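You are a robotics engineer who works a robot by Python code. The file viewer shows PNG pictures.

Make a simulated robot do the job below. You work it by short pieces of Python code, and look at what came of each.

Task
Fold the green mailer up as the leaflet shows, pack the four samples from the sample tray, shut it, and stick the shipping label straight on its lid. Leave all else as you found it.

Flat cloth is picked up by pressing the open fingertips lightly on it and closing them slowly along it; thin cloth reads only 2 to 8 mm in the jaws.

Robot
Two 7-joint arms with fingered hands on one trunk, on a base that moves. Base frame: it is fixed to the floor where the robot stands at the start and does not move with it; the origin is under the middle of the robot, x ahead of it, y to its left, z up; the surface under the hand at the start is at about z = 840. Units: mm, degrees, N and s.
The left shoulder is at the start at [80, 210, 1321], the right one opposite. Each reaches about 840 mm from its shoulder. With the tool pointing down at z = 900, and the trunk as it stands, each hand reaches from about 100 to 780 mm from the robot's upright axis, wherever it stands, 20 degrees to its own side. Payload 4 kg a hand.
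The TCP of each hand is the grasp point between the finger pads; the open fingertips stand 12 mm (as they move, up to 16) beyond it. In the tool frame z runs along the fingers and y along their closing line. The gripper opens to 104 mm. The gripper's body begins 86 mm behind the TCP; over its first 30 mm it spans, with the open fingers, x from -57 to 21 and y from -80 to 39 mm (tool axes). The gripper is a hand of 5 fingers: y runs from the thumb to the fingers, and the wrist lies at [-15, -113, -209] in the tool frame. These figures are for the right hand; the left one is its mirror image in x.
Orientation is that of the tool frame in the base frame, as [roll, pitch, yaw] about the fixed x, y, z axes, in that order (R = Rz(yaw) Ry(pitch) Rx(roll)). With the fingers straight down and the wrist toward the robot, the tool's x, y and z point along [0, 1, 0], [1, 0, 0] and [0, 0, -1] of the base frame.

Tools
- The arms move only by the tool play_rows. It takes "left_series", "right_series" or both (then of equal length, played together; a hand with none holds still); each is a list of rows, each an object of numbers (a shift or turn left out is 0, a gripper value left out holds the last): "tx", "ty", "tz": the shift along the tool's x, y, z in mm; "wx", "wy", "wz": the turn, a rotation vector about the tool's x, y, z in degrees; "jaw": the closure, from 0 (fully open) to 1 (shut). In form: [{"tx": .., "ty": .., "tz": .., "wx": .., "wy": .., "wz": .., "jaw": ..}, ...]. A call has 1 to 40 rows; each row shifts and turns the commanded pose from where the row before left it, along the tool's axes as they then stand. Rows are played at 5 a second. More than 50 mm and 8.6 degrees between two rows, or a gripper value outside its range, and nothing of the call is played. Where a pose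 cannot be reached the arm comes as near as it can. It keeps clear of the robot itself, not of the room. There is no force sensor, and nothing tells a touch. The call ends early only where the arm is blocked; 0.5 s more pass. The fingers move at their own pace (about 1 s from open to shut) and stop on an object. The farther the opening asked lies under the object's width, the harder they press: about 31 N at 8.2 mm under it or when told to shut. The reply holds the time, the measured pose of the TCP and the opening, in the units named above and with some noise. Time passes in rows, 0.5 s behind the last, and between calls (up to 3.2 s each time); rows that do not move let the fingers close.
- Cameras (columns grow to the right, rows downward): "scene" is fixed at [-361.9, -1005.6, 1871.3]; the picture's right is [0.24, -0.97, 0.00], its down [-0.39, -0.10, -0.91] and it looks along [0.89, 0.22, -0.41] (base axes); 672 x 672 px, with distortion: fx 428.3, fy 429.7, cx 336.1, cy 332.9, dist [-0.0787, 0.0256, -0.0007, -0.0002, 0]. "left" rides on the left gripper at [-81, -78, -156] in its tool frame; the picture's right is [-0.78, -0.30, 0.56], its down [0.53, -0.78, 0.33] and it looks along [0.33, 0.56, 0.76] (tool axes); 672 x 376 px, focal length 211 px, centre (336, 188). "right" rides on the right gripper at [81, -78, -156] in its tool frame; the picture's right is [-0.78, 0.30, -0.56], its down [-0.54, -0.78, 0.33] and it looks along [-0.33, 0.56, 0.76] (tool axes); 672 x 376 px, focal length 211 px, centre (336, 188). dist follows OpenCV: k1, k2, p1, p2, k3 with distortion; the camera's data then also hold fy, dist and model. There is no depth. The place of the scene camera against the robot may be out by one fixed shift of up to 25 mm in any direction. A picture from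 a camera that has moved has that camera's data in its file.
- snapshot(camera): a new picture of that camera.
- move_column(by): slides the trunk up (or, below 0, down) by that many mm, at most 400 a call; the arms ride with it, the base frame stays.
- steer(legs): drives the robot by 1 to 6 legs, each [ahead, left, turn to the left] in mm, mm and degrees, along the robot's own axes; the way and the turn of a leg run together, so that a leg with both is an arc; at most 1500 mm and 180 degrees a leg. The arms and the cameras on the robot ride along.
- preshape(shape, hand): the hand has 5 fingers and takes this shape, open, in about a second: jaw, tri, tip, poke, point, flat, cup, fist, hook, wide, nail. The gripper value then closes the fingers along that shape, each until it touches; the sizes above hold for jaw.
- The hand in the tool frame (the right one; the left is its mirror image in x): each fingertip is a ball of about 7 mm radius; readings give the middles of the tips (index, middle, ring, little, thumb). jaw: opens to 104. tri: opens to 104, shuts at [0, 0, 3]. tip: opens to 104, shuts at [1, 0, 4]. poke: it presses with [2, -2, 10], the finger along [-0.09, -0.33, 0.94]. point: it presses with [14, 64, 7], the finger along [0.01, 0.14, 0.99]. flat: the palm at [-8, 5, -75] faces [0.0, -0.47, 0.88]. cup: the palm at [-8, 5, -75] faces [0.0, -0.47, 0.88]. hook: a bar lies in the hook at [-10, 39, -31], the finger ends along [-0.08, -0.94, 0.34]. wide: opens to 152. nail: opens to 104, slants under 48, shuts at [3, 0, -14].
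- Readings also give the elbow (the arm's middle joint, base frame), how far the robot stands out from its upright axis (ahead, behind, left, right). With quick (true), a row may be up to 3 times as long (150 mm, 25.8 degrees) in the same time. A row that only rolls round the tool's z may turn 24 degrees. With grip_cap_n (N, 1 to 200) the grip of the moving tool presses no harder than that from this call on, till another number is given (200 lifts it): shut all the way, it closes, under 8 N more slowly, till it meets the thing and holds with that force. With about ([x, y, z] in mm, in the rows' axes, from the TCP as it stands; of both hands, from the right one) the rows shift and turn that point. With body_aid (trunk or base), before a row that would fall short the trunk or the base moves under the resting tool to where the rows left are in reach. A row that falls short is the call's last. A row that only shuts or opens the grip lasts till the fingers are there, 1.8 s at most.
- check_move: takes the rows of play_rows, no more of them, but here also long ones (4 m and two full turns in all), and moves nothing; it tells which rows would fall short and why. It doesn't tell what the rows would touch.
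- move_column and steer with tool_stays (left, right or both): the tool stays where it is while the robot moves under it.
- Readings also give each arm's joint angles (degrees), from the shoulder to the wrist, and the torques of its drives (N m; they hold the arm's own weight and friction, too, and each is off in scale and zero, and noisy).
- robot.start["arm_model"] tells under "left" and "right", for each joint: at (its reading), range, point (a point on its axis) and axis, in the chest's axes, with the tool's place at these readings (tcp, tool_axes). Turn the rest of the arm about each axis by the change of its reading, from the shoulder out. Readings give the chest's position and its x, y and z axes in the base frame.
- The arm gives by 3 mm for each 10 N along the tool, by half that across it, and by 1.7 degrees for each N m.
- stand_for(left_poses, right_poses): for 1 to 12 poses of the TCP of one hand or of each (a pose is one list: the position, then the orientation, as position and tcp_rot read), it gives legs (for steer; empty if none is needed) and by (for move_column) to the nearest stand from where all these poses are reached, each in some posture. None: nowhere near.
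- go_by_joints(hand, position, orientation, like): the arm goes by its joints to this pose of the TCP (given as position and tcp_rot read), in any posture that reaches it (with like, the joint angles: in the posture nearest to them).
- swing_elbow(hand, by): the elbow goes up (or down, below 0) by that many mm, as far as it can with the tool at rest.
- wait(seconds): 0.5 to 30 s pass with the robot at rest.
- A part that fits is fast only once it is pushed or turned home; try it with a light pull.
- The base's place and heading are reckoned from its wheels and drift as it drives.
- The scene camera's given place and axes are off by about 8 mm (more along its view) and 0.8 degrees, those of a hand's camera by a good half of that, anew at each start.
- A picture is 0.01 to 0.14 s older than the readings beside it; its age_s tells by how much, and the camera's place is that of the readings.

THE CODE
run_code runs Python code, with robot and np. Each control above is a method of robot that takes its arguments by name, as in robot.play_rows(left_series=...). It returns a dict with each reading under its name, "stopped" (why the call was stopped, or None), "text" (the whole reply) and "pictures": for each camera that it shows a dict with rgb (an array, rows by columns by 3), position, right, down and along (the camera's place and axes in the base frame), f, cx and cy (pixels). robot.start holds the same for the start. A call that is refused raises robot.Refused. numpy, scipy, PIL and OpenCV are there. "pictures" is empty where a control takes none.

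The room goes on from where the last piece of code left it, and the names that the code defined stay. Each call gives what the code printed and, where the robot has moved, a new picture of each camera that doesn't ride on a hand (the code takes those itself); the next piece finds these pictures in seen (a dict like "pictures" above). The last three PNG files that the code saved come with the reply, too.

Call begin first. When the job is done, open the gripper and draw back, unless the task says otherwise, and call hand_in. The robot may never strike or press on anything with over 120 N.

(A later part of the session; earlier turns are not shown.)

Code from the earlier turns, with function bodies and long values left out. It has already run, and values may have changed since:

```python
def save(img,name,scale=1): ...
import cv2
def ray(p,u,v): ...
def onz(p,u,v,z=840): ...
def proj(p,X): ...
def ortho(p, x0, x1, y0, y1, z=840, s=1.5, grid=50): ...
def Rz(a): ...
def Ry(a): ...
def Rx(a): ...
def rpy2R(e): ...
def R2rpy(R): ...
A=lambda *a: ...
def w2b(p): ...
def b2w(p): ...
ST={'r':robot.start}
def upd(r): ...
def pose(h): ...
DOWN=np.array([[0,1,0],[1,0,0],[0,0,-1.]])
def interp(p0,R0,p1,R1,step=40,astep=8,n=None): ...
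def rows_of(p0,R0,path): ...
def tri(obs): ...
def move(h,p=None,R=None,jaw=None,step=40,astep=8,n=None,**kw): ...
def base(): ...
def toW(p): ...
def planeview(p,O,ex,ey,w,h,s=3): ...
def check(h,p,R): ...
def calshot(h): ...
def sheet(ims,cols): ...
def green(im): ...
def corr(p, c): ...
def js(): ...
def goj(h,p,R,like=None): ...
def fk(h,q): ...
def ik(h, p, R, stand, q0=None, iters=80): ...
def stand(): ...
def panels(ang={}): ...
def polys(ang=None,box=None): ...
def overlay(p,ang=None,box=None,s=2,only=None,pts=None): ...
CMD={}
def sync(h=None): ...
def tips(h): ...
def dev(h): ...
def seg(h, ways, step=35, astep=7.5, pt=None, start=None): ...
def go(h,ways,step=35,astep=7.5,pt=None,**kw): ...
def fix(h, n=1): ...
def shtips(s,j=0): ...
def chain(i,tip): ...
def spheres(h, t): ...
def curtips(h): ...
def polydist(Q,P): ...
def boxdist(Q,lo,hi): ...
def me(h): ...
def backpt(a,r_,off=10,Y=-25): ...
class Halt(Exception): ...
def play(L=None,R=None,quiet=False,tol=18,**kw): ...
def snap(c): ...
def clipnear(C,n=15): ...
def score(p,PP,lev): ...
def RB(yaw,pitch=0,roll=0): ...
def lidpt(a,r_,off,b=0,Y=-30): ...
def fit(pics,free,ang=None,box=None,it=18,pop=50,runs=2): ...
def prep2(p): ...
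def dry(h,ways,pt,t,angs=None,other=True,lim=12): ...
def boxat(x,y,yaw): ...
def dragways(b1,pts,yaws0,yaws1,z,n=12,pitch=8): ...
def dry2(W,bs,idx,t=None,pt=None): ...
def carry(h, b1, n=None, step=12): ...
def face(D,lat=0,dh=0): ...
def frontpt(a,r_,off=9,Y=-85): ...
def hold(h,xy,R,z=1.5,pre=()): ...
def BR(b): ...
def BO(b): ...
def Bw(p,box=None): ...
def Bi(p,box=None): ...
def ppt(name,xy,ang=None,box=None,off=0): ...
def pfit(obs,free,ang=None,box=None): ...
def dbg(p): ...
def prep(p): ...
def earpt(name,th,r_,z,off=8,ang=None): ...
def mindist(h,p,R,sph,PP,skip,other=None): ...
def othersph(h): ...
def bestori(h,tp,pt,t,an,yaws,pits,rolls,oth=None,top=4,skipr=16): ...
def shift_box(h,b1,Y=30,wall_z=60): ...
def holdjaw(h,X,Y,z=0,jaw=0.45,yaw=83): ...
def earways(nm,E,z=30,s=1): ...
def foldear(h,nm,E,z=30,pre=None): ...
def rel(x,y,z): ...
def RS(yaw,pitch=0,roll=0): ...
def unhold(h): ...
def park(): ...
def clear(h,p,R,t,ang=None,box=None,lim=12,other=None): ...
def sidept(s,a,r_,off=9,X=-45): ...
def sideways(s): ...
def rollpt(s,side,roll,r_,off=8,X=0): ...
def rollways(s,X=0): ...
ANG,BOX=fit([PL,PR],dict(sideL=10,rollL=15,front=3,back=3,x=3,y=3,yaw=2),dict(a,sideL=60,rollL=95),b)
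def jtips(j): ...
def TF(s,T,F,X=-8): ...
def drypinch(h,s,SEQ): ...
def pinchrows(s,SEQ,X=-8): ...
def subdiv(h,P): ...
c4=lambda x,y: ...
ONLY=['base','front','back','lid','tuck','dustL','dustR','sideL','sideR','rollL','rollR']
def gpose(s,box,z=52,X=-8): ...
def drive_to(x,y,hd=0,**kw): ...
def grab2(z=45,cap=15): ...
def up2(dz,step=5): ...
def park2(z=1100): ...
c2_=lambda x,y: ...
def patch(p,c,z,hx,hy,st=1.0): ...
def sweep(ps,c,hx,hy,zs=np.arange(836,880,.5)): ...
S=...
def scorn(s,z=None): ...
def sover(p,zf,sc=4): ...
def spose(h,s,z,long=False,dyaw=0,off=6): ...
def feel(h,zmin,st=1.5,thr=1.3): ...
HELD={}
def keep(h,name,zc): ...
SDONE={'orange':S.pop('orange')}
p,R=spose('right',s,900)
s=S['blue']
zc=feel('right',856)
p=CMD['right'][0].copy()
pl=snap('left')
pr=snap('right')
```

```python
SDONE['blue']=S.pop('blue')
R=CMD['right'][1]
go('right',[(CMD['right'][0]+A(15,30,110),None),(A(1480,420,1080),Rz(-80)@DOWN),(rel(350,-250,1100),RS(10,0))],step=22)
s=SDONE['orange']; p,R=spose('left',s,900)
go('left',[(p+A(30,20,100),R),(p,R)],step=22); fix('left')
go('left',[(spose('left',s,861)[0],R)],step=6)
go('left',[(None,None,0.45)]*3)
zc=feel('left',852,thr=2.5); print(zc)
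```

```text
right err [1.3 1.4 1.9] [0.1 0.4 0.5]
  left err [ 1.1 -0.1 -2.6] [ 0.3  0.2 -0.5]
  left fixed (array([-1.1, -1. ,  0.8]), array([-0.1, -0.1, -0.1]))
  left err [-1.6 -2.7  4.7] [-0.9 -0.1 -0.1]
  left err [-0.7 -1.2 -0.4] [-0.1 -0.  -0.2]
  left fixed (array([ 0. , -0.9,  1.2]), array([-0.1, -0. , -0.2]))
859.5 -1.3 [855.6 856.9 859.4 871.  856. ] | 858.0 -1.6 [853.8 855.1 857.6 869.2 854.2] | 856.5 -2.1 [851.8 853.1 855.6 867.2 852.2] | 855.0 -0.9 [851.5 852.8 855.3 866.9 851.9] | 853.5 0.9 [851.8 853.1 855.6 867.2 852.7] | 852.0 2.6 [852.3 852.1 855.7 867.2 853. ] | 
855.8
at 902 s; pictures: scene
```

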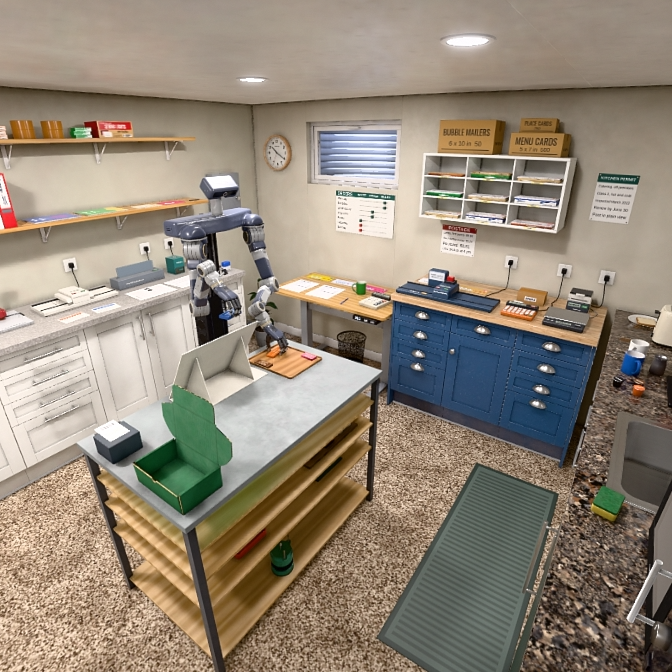

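```python
p=CMD['left'][0].copy(); p[2]=855.4
go('left',[(p,None)],quiet=True)
go('left',[(p,None,1.0)]*6,grip_cap_n=10); print(ST['r']['left_grip_width'],tips('left'))
go('left',[(p+A(0,0,25),None)],step=6); p1=snap('left')
for k in range(3): go('left',[(p+A(0,0,55),None),(p+A(0,0,25),None)],step=30,quiet=True)
upd(robot.wait(seconds=3)); print(ST['r']['left_grip_width'],ST['r']['right_grip_width'],tips('left'))
p2=snap('left');pr=snap('right')
save(np.hstack([p1['rgb'][130:330,250:450],p2['rgb'][130:330,250:450],pr['rgb'][130:330,230:430]]),'a.png',2.5)
```

```text
left err [-0.4 -0.6 -0.2] [-0.2 -0.  -0.2]
38.5 [[1516.   314.1  851.1]
 [1532.9  315.8  851.1]
 [1550.3  318.1  853.8]
 [1563.   322.9  867.6]
 [1515.5  369.4  852. ]]
  left err [ 0.3 -2.2 -1.2] [-0.1 -0.1 -0.1]
37.5 51.5 [[1515.4  312.7  876.7]
 [1531.6  315.3  876.4]
 [1549.3  317.2  880.8]
 [1562.3  321.5  893.3]
 [1514.8  367.9  878.1]]
at 912 s; pictures: scene, a.png
```

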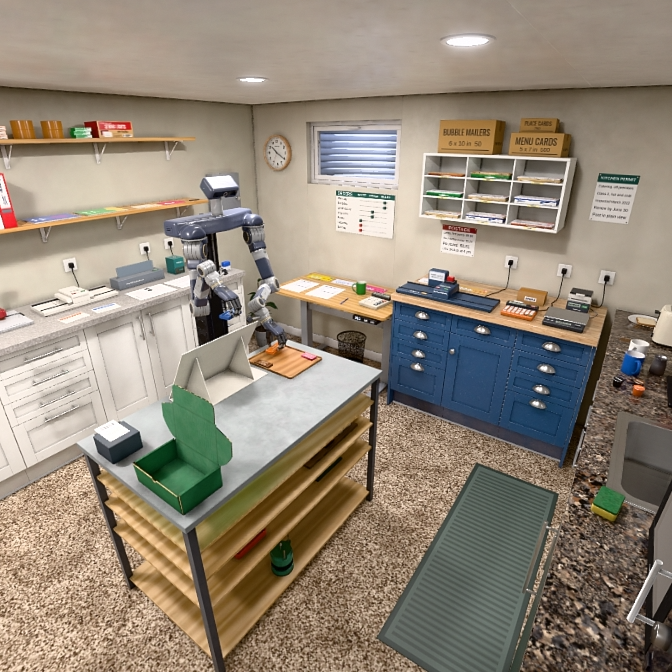

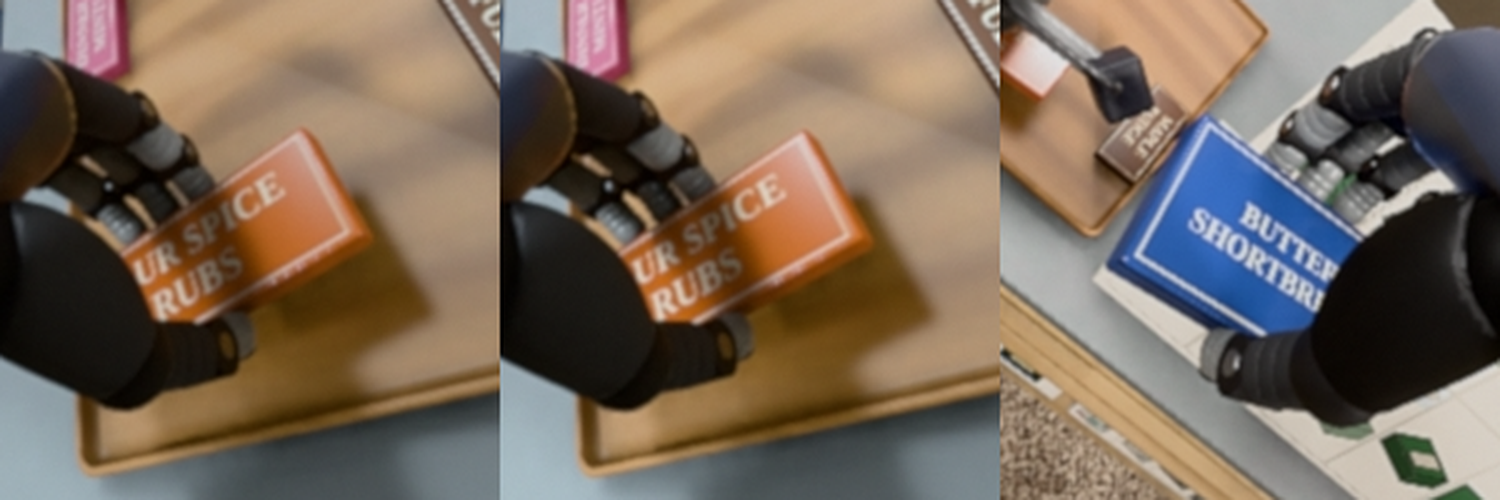

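```python
go('left',[(CMD['left'][0]+A(0,0,90),None),(rel(350,250,1100),RS(-10,0))],step=22)
def wid(): return ST['r']['left_grip_width'],ST['r']['right_grip_width']
def to_box():
    drive_to(1400,860,-90); drive_to(400,880,-90); print(wid()); drive_to(110,830,0); drive_to(110,-32,0); print(wid())
to_box()
pl=snap('left');pr=snap('right')
save(np.vstack([overlay(pl,only=ONLY),overlay(pr,only=ONLY)]),'a.png',1)
```

```text
left err [-0.4 -1.6 -0.2] [-0.  -0.1  0.3]
base [1395.1  859.7  -89.7] None
base [398.1 881.2 -90.2] None
(37.9, 50.4)
base [111.7 819.    2.4] None
base [113.4 -43.9   0.2] None
(37.9, 50.5)
at 934 s; pictures: scene, a.png
```

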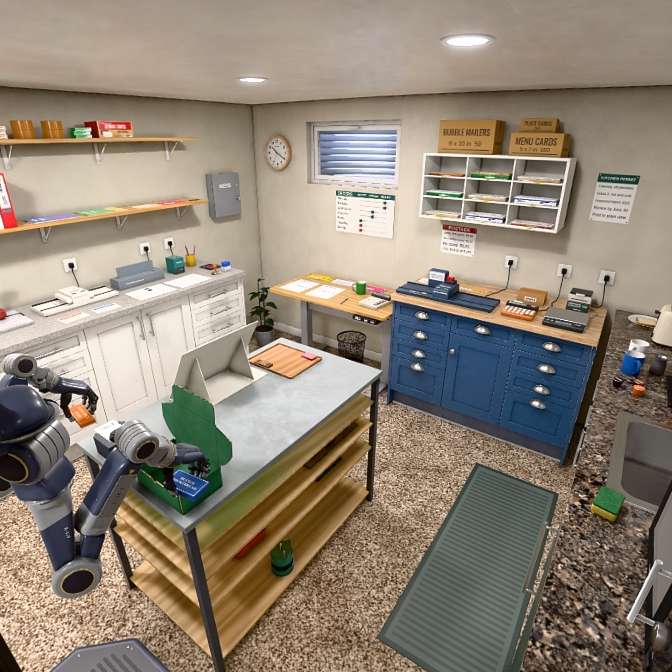

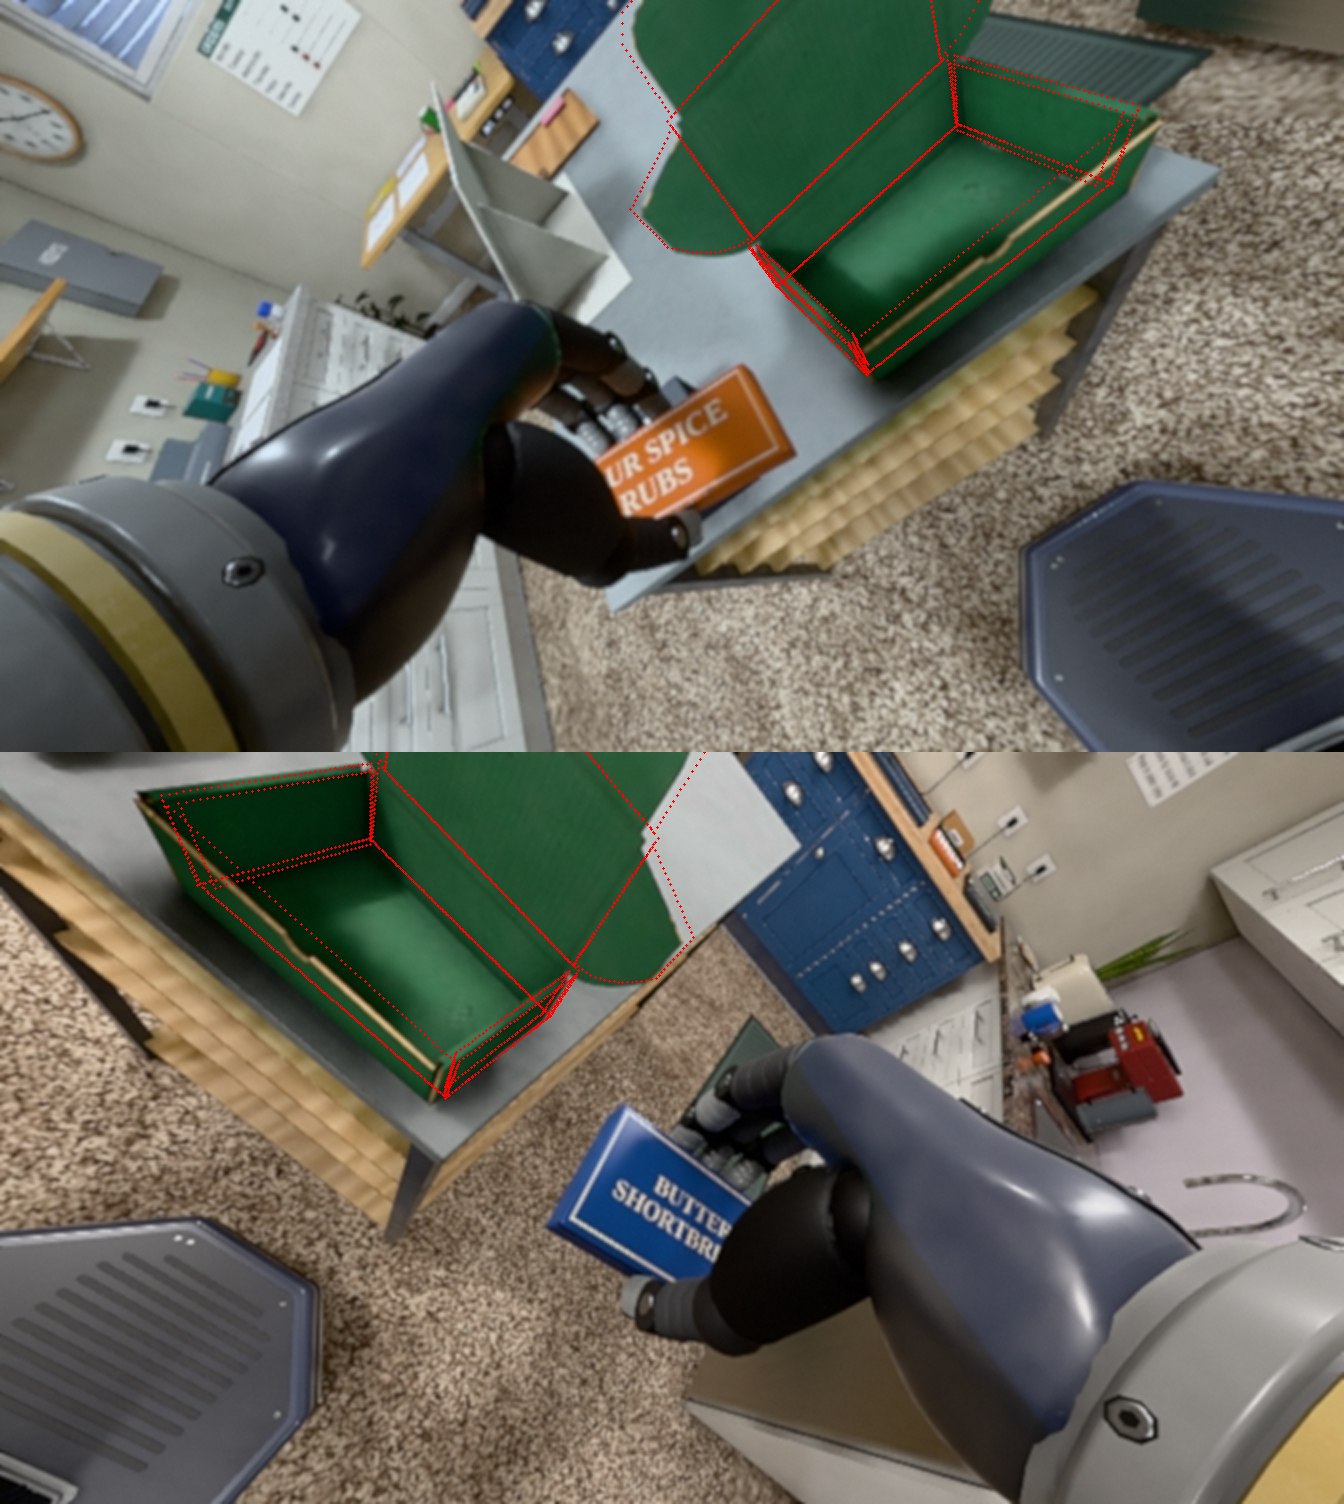

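```python
a,b=fit([pl,pr],dict(x=12,y=8,yaw=2,back=1.5,lid=2)); ANG.update(a);BOX.update(b)
upd(robot.move_column(by=-50)); face(440,0,0)
play(L=seg('left',[(Bw([-30,150,200]),RB(-75))],step=22),R=seg('right',[(Bw([-30,-150,200]),RB(75))],step=22))
pl=snap('left');pr=snap('right')
a,b=fit([pl,pr],dict(x=5,y=5,yaw=1.5,back=1.5,lid=2)); ANG.update(a);BOX.update(b)
save(np.vstack([overlay(pl,only=ONLY),overlay(pr,only=ONLY)]),'a.png',1)
for h,s,Y,j in(('left',1,55,.48),('right',-1,-55,.35)):
    for z in (14,50):
        R=RB(-s*90); p=Bw([0,Y,z]); print(h,clear(h,p,R,jtips(j),lim=20),ik(h,p,R,stand(),ST['r'][h+'_joint angles'])[1:])
```

```text
fit {'x': 605.4, 'y': -30.6, 'yaw': -1.9, 'back': 85.5, 'lid': 2.1} [8256, 8252] spread [0.1 0.1 0.  0.2 0.2]
base [163.2 -15.6  -1.7] None
  left err [-0.3 -0.7 -0.2] [-0.  -0.3  0. ]
  right err [-0.9 -2.2  0.5] [ 0.2 -0.3 -0.1]
fit {'x': 606.5, 'y': -31.0, 'yaw': -1.9, 'back': 83.1, 'lid': 2.0} [4624, 4623] spread [0.  0.1 0.  0.2 0.3]
left {'base': ('middle2', 2), 'sideL': ('thumb0', 9), 'stripL': ('thumb0', 6), 'rollL': ('thumb0', 2), 'earBL': ('thumb0', 10), 'earFL': ('thumb0', 7), 'TABLE': ('middle2', 4)} (np.float64(0.0), np.float64(40.91662120148007), array([ 363.3,  280.8, 1054.3]))
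left {'sideL': ('thumb1', 11), 'stripL': ('thumb1', 4), 'rollL': ('thumb1', 4), 'earBL': ('thumb1', 13), 'earFL': ('thumb1', 11)} (np.float64(8.038873388460929e-14), np.float64(39.43686682482459), array([ 376.4,  299.6, 1067.9]))
right {'base': ('middle2', 2), 'sideR': ('thumb0', 7), 'stripR': ('thumb0', 4), 'rollR': ('thumb0', 0), 'earBR': ('thumb1', 7), 'earFR': ('thumb1', 5), 'TABLE': ('middle2', 4)} (np.float64(7.105427357601003e-14), np.float64(41.25175507544944), array([ 343.7, -327.7, 1055. ]))
right {'sideR': ('thumb1', 7), 'stripR': ('thumb1', 0), 'rollR': ('thumb1', 0), 'earBR': ('thumb1', 9), 'earFR': ('thumb1', 7)} (np.float64(2.6699771962137133e-13), np.float64(39.75863141083589), array([ 355.4, -347.1, 1068.6]))
at 940 s; pictures: scene, a.png
```

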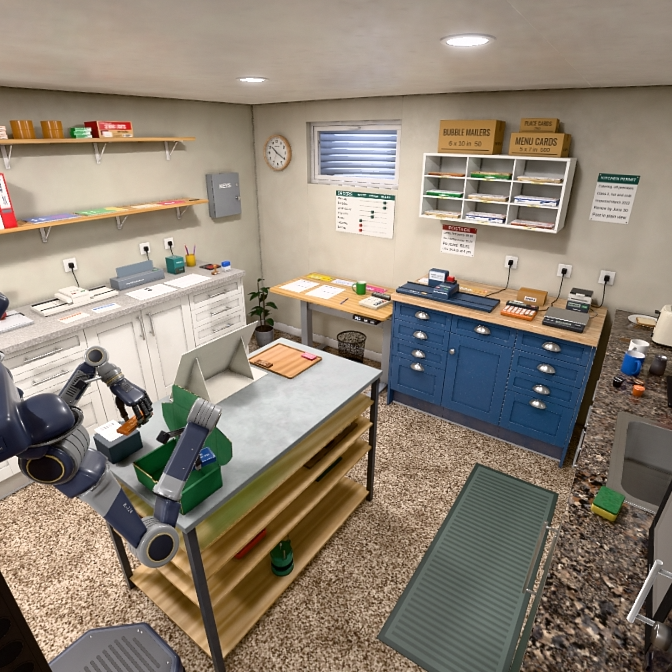

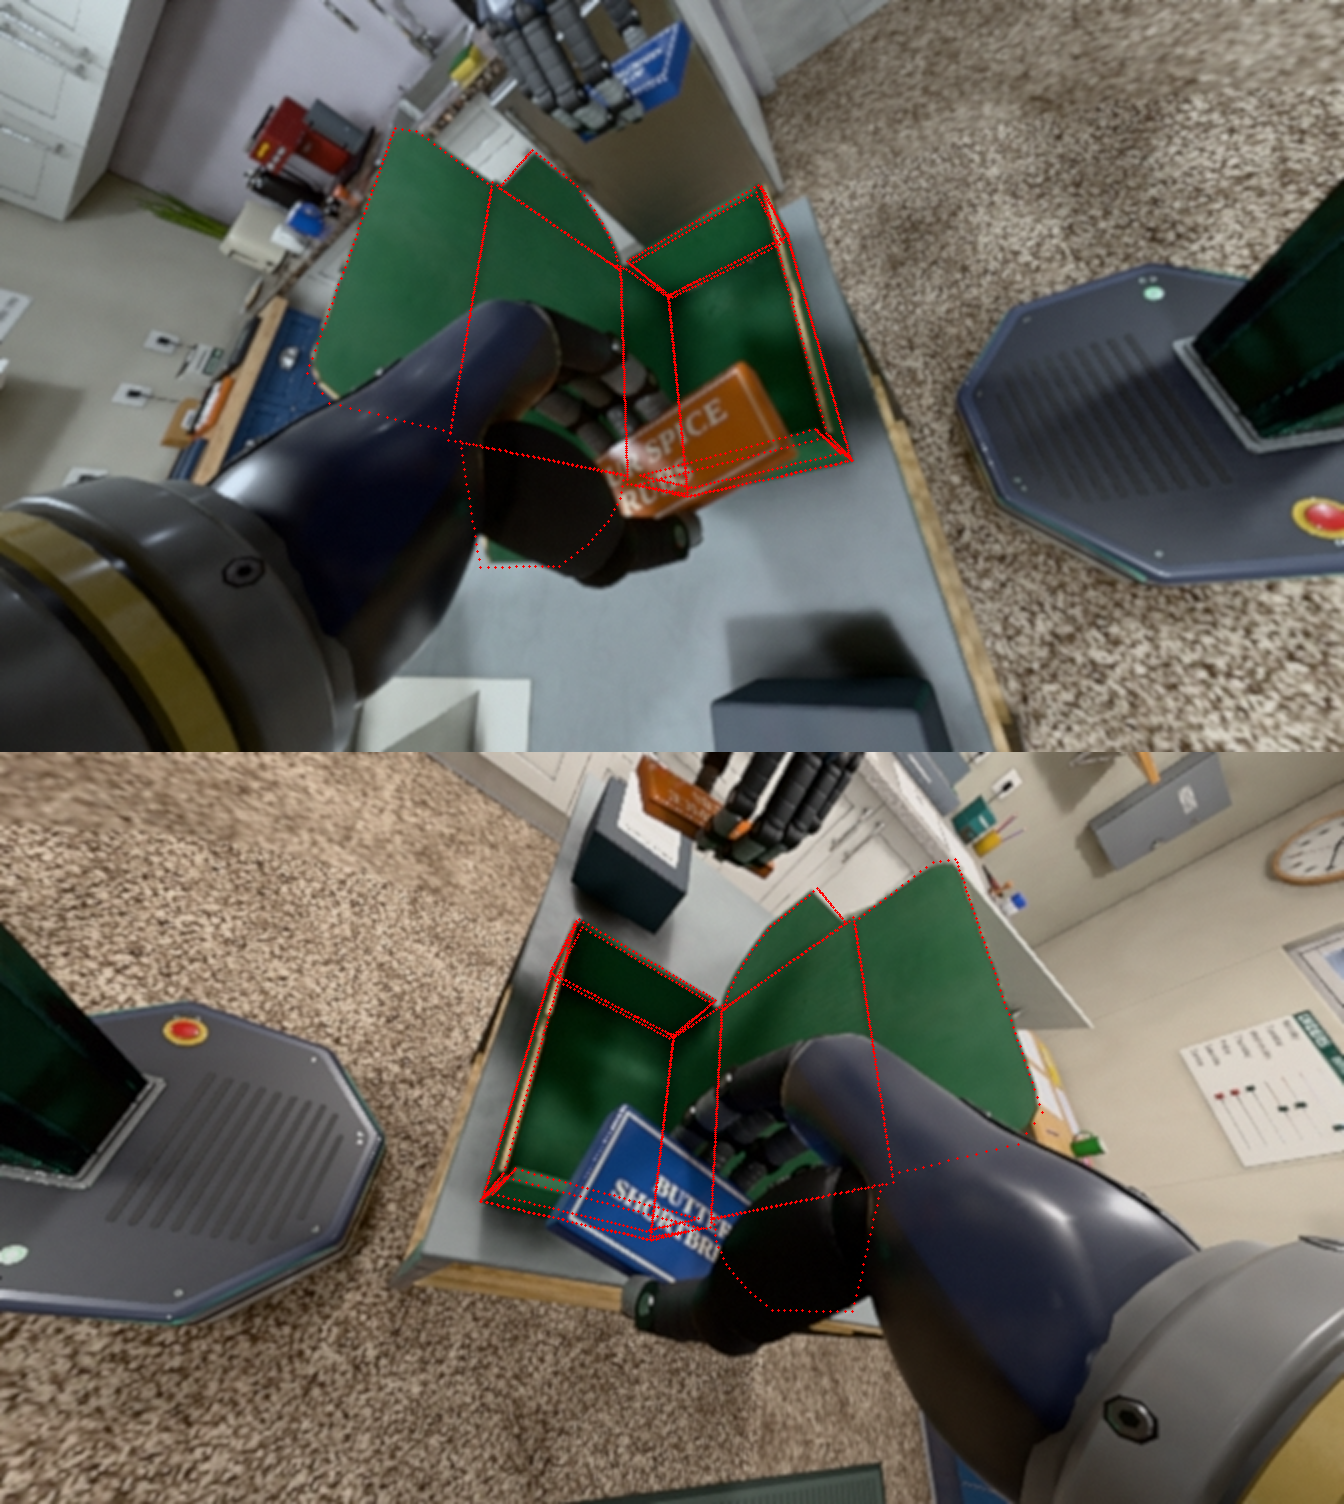

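```python
def lay(h,X,Y,z,jopen,yaw=None):
    s=1 if h=='left' else -1; R=RB(-s*90 if yaw is None else yaw)
    go(h,[(Bw([X-8,Y,150]),R),(Bw([X,Y,105]),R)],step=20,quiet=True); fix(h)
    go(h,[(Bw([X,Y,z+14]),R)],step=14,quiet=True); fix(h)
    go(h,[(Bw([X,Y,z+4]),R)],step=4); go(h,[(Bw([X,Y,z]),R)],step=2)
    go(h,[(None,None,jopen)]*4)
    go(h,[(Bw([X,Y,z+20]),R),(Bw([X,Y,110]),R),(Bw([-30,s*150,200]),RB(-s*75))],step=16)
lay('left',2,47,14.5,0.5); p1=snap('left')
lay('right',4,-47,14.5,0.38)
pl=snap('left');pr=snap('right')
save(np.vstack([overlay(pl,only=ONLY),overlay(pr,only=ONLY)]),'a.png',1)
```

```text
left fixed (array([-2.3,  0.5,  0.4]), array([ 0.1, -0.1, -0.2]))
  left fixed (array([-2.5,  0.1, -0.2]), array([ 0.2,  0.1, -0.2]))
  left err [-2.   0.9  0.8] [ 0.1  0.1 -0.2]
  left err [-3.8  0.5  1.6] [ 0.1  0.2 -0.2]
  left err [-3.1 -0.9  1.3] [ 0.2  0.2 -0.2]
  left err [-2.7  0.3  1.5] [-0.1 -0.2 -0.2]
  right fixed (array([-0.2, -0.8,  0.3]), array([-0.1,  0. ,  0. ]))
  right fixed (array([ 0.4, -0.3,  0.2]), array([ 0.2, -0.2, -0.4]))
  right err [-0.4 -0.   0.8] [ 0.3 -0.  -0.4]
  right err [ 0.6 -0.3 -0.2] [ 0.3 -0.1 -0.4]
  right err [ 0.8 -0.6  0.2] [ 0.2 -0.1 -0.4]
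  right err [ 0.1 -0.3  0.5] [ 0.3 -0.1 -0.5]
at 966 s; pictures: scene, a.png
```

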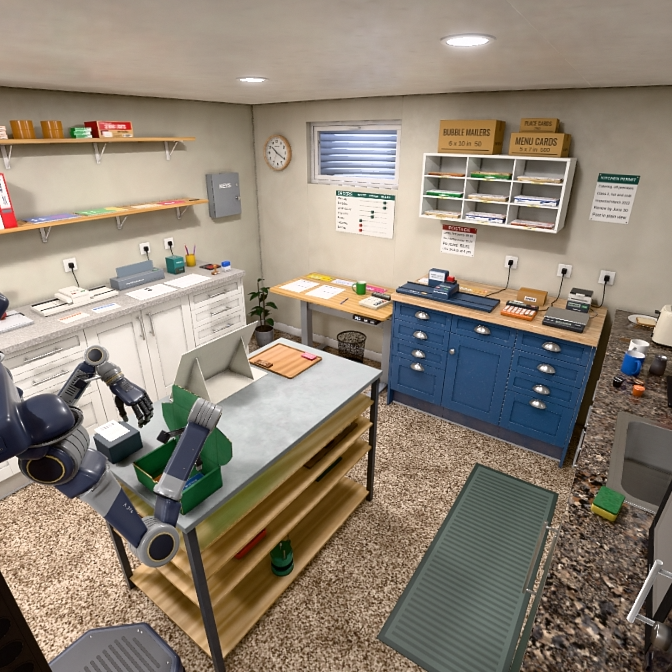

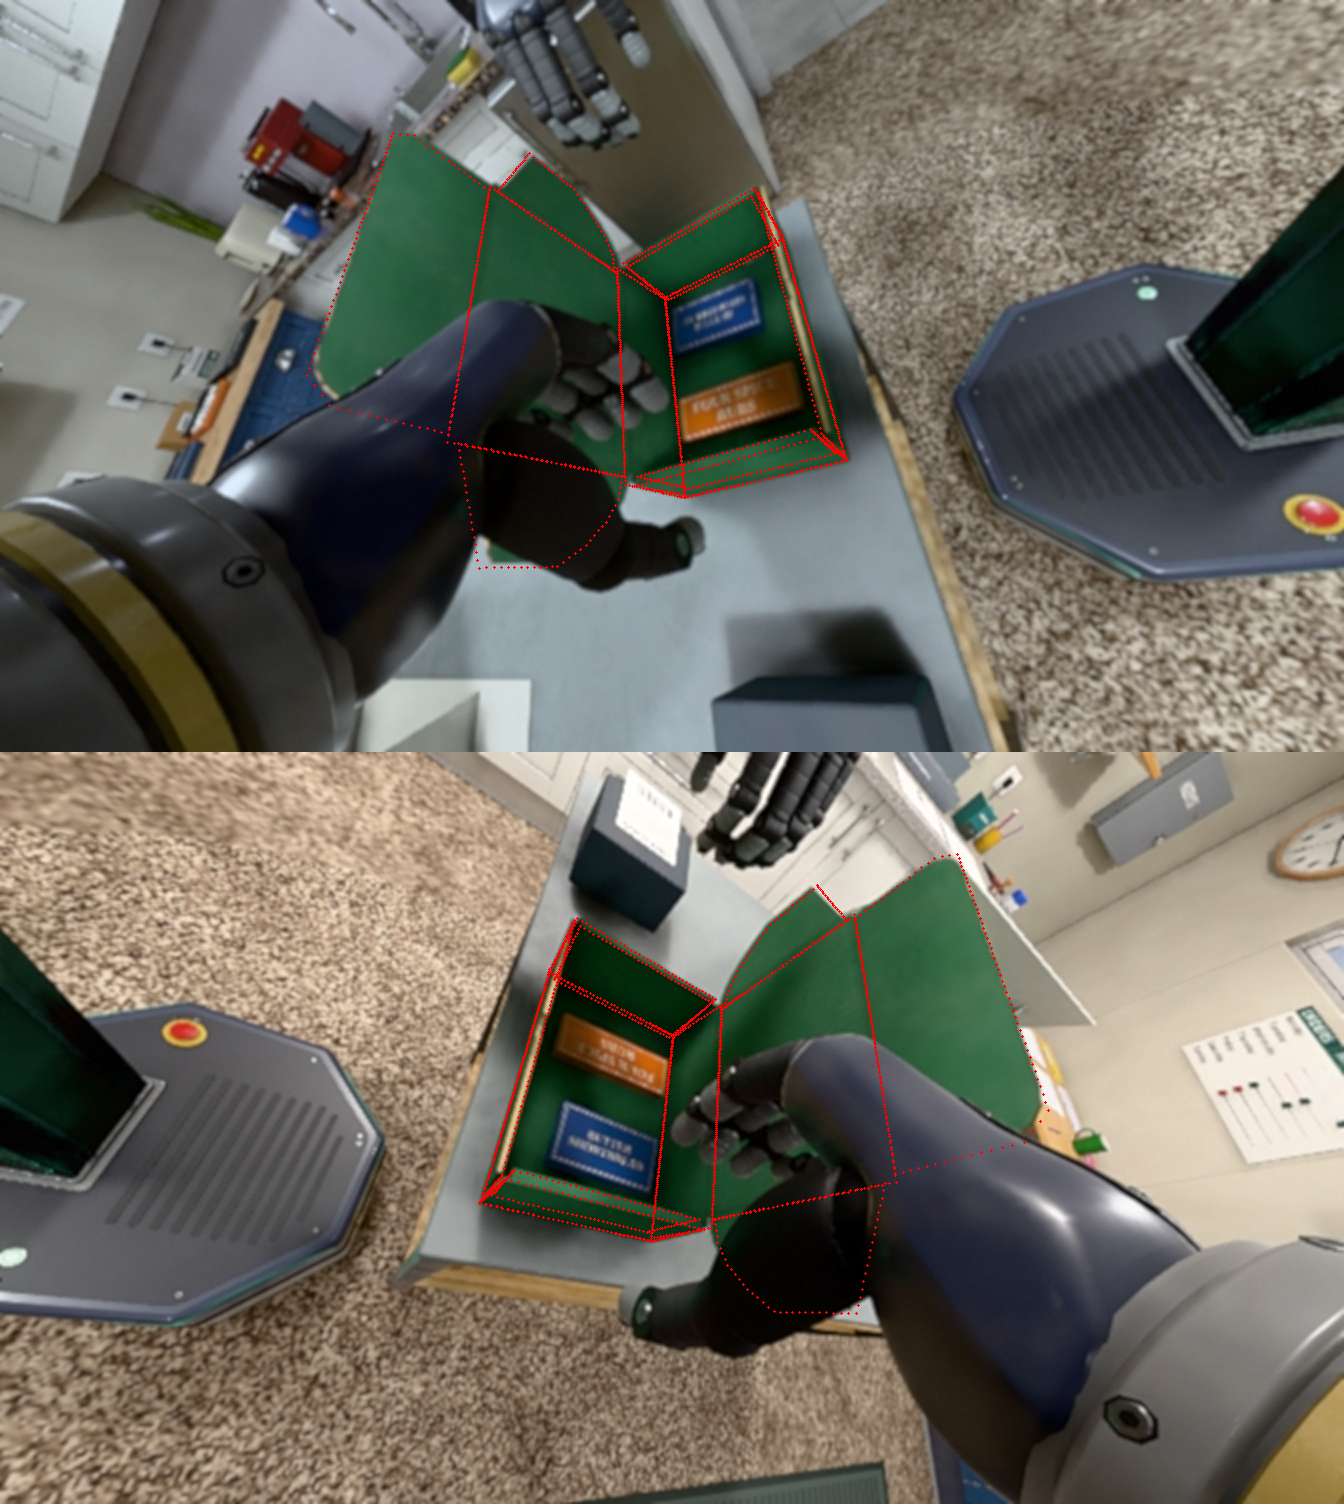

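```python
PIN=(pl,pr,dict(BOX))
upd(robot.move_column(by=50)); sync(); drive_to(100,-20,0); park2()
drive_to(110,850,0); drive_to(400,880,-90); drive_to(950,850,-90)
# aim left camera at the leaflet
def lookR(h,d,upv=A(0,0,1)):
    cr=A(-0.78,-0.30,0.56) if h=='left' else A(-0.78,0.30,-0.56); ca=A(0.33,0.56,0.76) if h=='left' else A(-0.33,0.56,0.76)
    return None
go('left',[(A(1170,500,1010),Rz(-100)@Ry(-15)@DOWN)],step=30)
pl=snap('left'); save(pl['rgb'],'a.png',2)
```

```text
base [ 98.4 -17.7   0.2] None
base [118.  857.1  -0.3] None
base [411.  881.9 -91.1] None
base [961.1 844.2 -89.8] None
  left err [-2.7  3.2  0.5] [-0.  -0.2 -0.2]
at 987 s; pictures: scene, a.png
```

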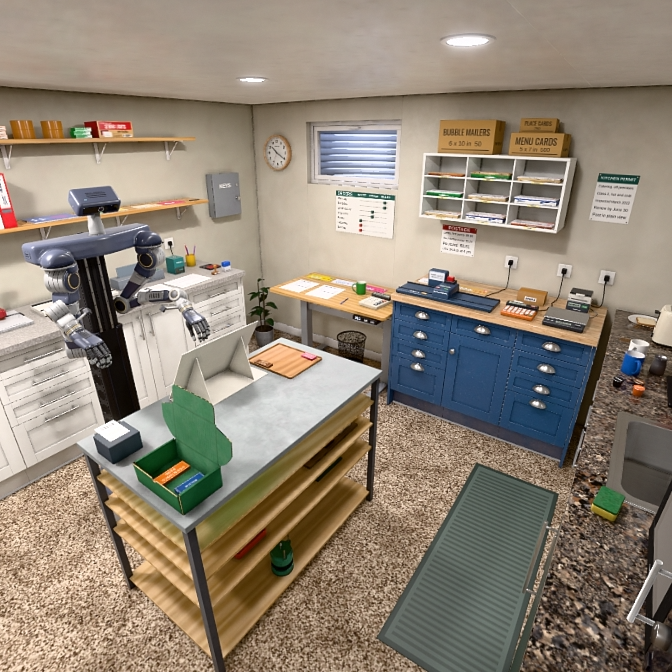

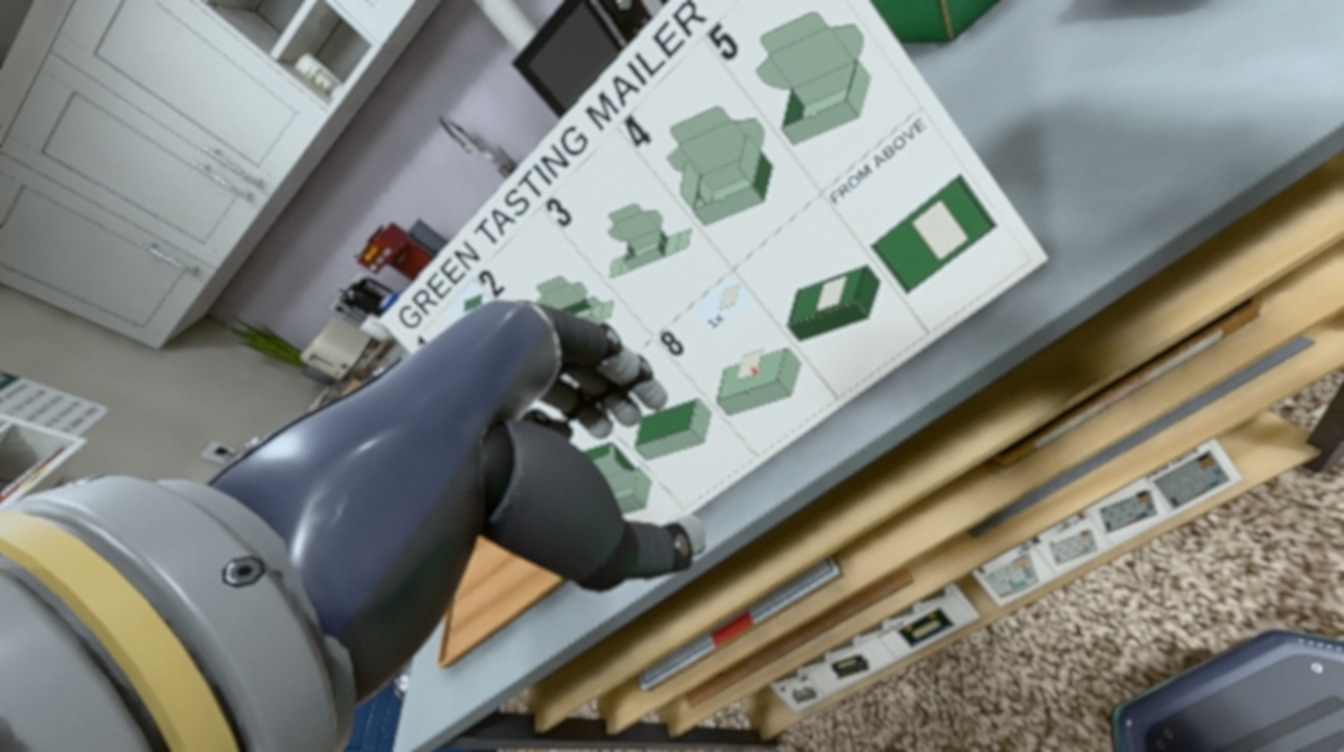

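```python
src_=np.float32([[872,246],[961,174],[997,226],[908,293]])/2-.25
Hm=cv2.getPerspectiveTransform(src_,np.float32([[900,250],[900+366,250],[900+366,250+234],[900,250+234]]))
save(cv2.warpPerspective(pl['rgb'],Hm,(1400,620),flags=cv2.INTER_LANCZOS4),'a.png',1)
park2(); drive_to(1560,800,-90)
go('left',[(A(1590,330,990),Rz(-110)@DOWN,0.0)],quiet=True); V1=snap('left')
go('left',[(A(1520,300,940),Rz(-110)@DOWN,0.0)],quiet=True); V2=snap('left')
save(np.hstack([ortho(V1,1320,1640,70,440,857,2),ortho(V2,1320,1640,70,440,857,2)]),'b.png',1)
```

```text
base [1579.3  799.6  -90.3] None
at 997 s; pictures: scene, a.png, b.png
```

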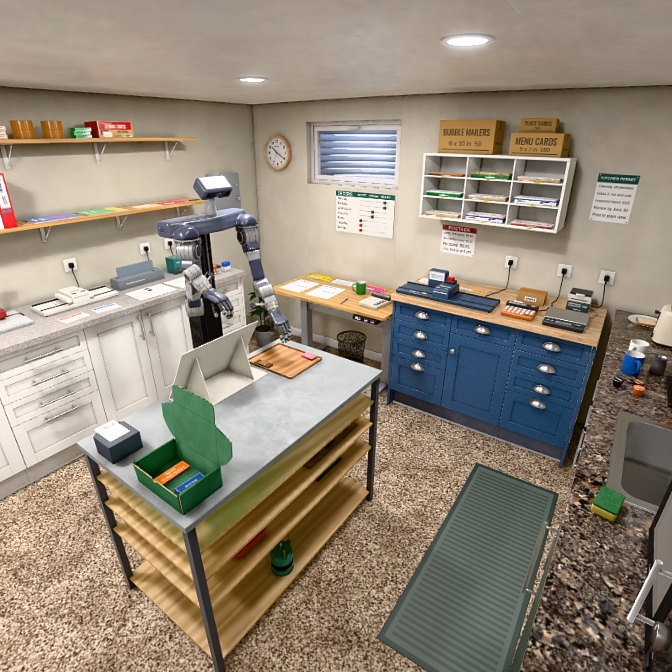

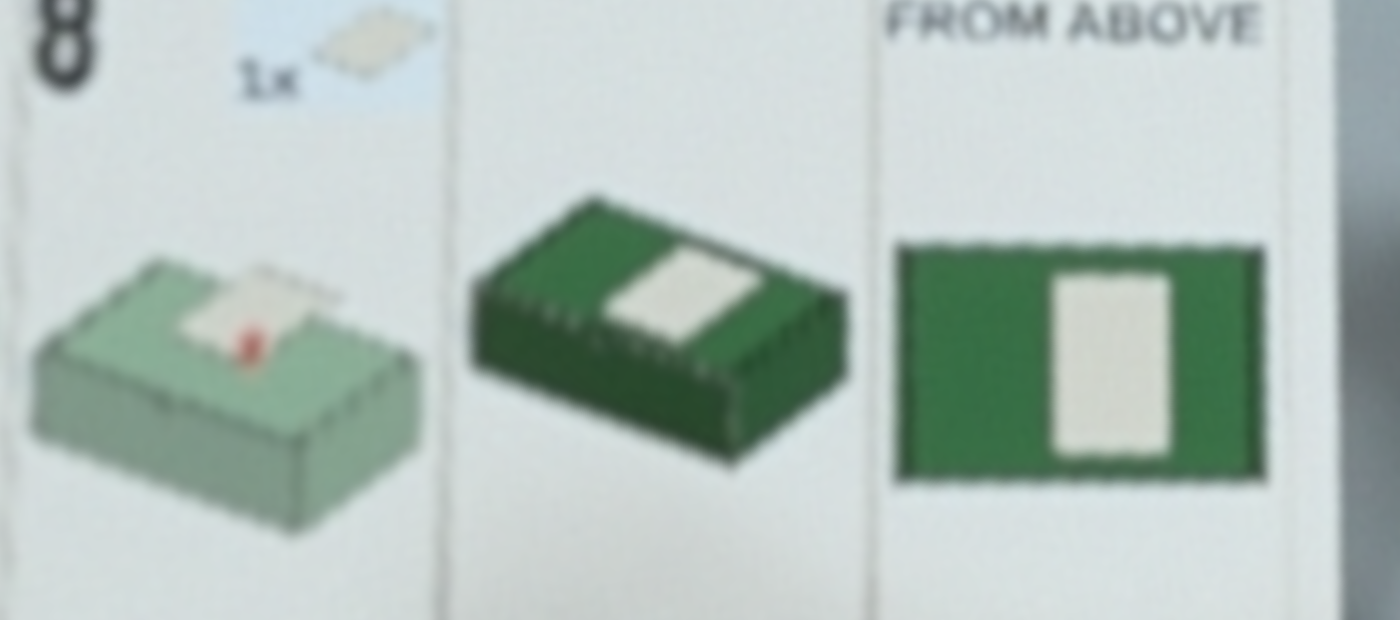

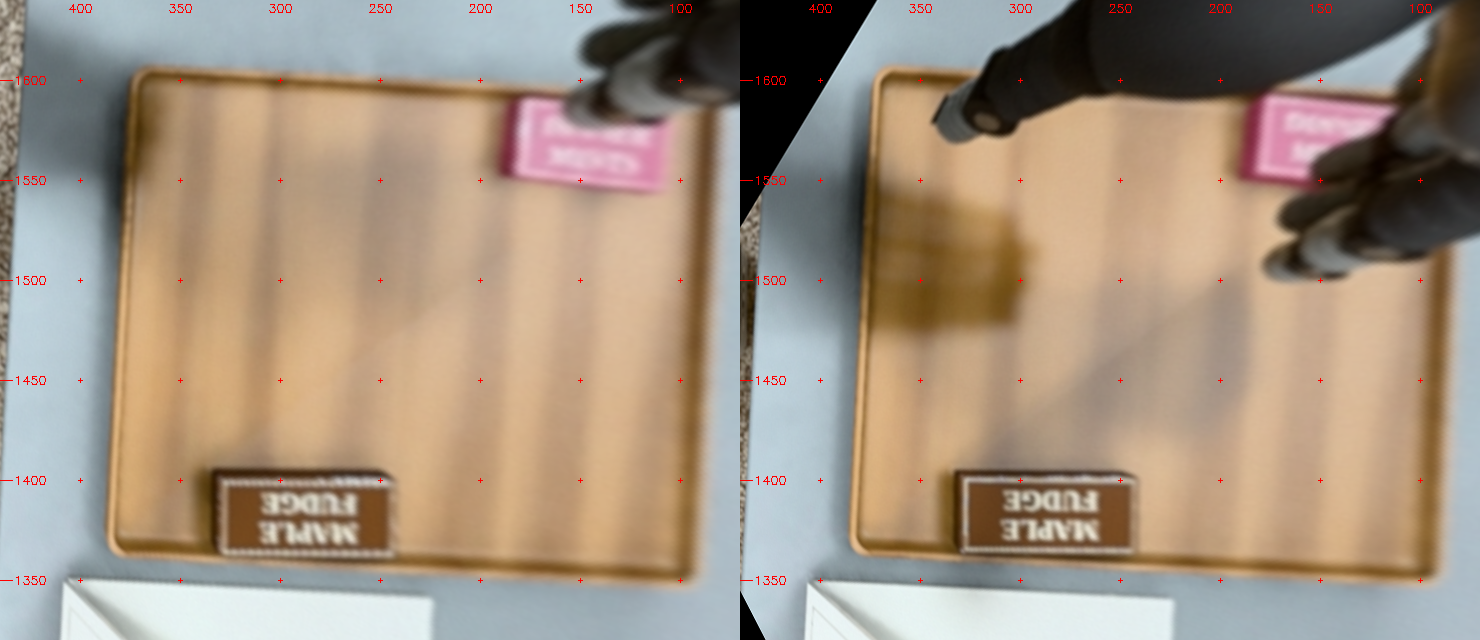

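```python
S['brown'].update(c=A(1382.3,286,857),L=88.5,a=89.3); S['pink'].update(c=A(1569,146,858),a=84.5)
s=S['brown']; p,R=spose('left',s,905,True,off=0)
go('left',[(p+A(60,20,60),R,0.0),(p+A(0,10,30),R),(p,R)],step=20); fix('left')
pl=snap('left');pr=snap('right'); print(tips('left'))
save(np.vstack([sover(pl,844,2),sover(pr,844,2)]),'a.png',1)
```

```text
left err [-1.3  1.4 -1. ] [ 0.1 -0.2 -0.3]
  left fixed (array([ 0.1,  0.7, -0.6]), array([-0.2,  0.3,  0.3]))
[[1375.9  227.2  901.7]
 [1393.2  228.2  900.6]
 [1409.8  227.8  904.5]
 [1424.8  229.3  923.7]
 [1382.6  345.7  902.5]]
at 1001 s; pictures: scene, a.png
```

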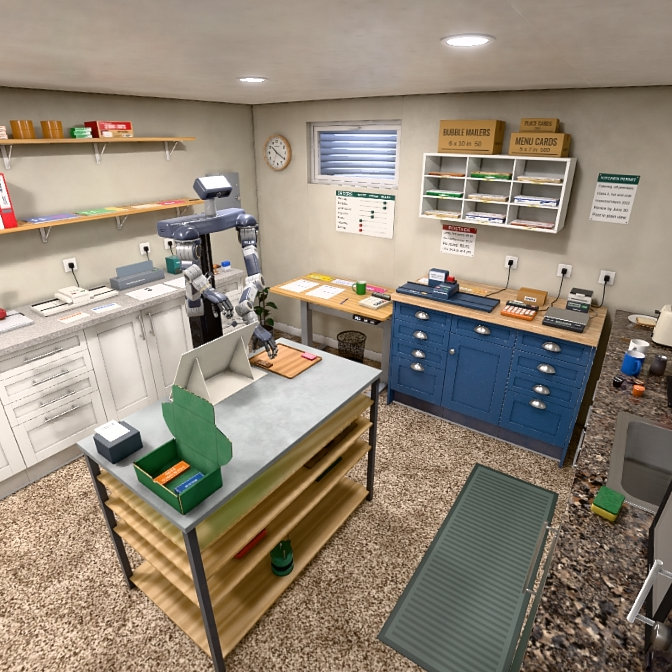

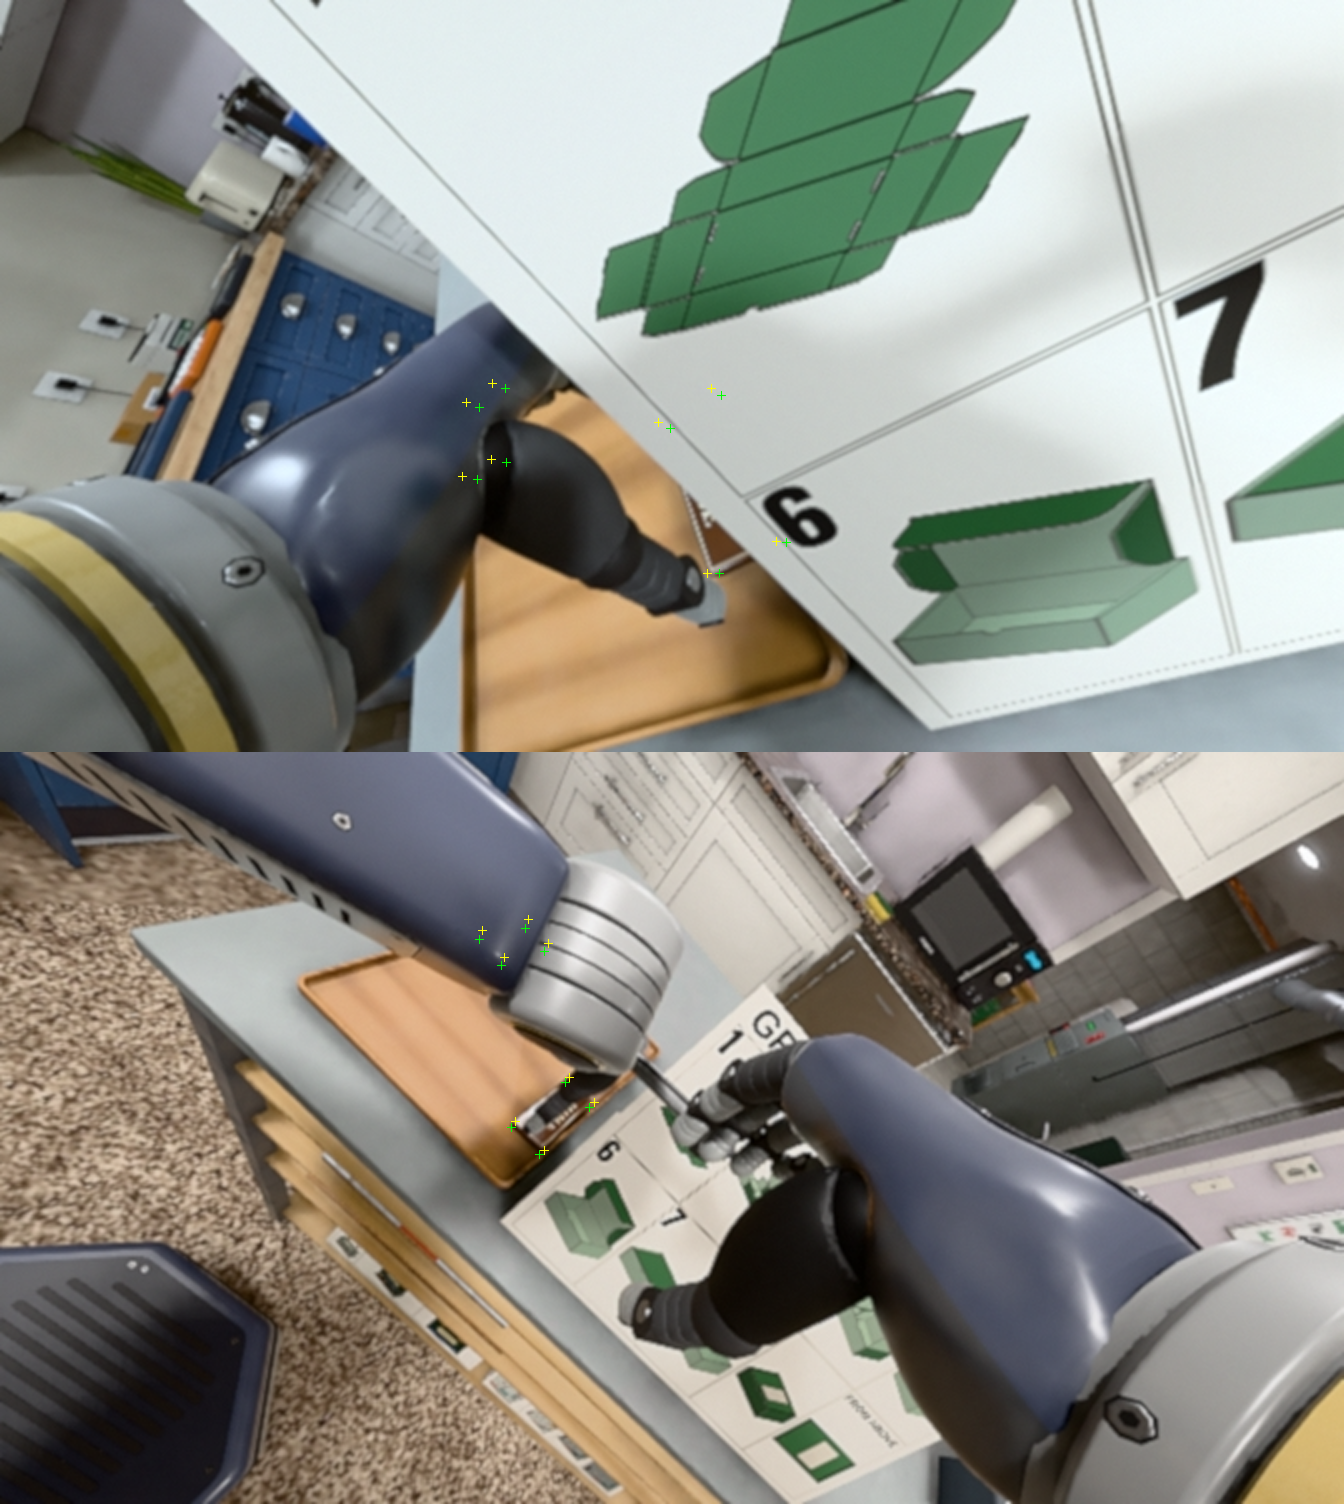

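```python
go('left',[(spose('left',s,883,True,off=0)[0],R)],step=8); pl2=snap('left')
g0=cv2.cvtColor(pl['rgb'],cv2.COLOR_RGB2GRAY); g1=cv2.cvtColor(pl2['rgb'],cv2.COLOR_RGB2GRAY)
def cost(v):
    y0,sl=v; X,Z=np.meshgrid(np.arange(1235,1330,.7),np.arange(880,1040,.7)); P=np.c_[X.ravel(),y0-sl*(Z.ravel()-1000),Z.ravel()]
    G=[];ok=np.ones(len(P),bool)
    for p_,g in((pl,g0),(pl2,g1)):
        uv,d=proj(p_,P); ok&=(d>0)&(uv[:,0]>2)&(uv[:,0]<670)&(uv[:,1]>2)&(uv[:,1]<374); m=uv.reshape(X.shape+(2,)).astype(np.float32)
        G.append(cv2.remap(cv2.GaussianBlur(g,(0,0),1.5),m[...,0],m[...,1],cv2.INTER_LINEAR).ravel().astype(float))
    return -np.corrcoef(G[0][ok],G[1][ok])[0,1]
best=min(((cost((y0,sl)),y0,sl) for y0 in np.arange(290,350,2.) for sl in(.5,.54,.58,.62)))
print(best); _,y0,sl=best; c=np.array(pl2['position'])-A(0,0,883-855.5); print(c,'gap of camera at depth',(c[1]-(y0-sl*(c[2]-1000)))/np.hypot(1,sl))
save(sover(pl2,844,2),'a.png',1)
```

```text
left err [1.4 2.3 0. ] [-0.2  0.3  0.2]
(np.float64(-0.9697679341796779), np.float64(316.0), 0.58)
[1297.3  366.5 1007.1] gap of camera at depth 47.209494209178
at 1001 s; pictures: scene, a.png
```

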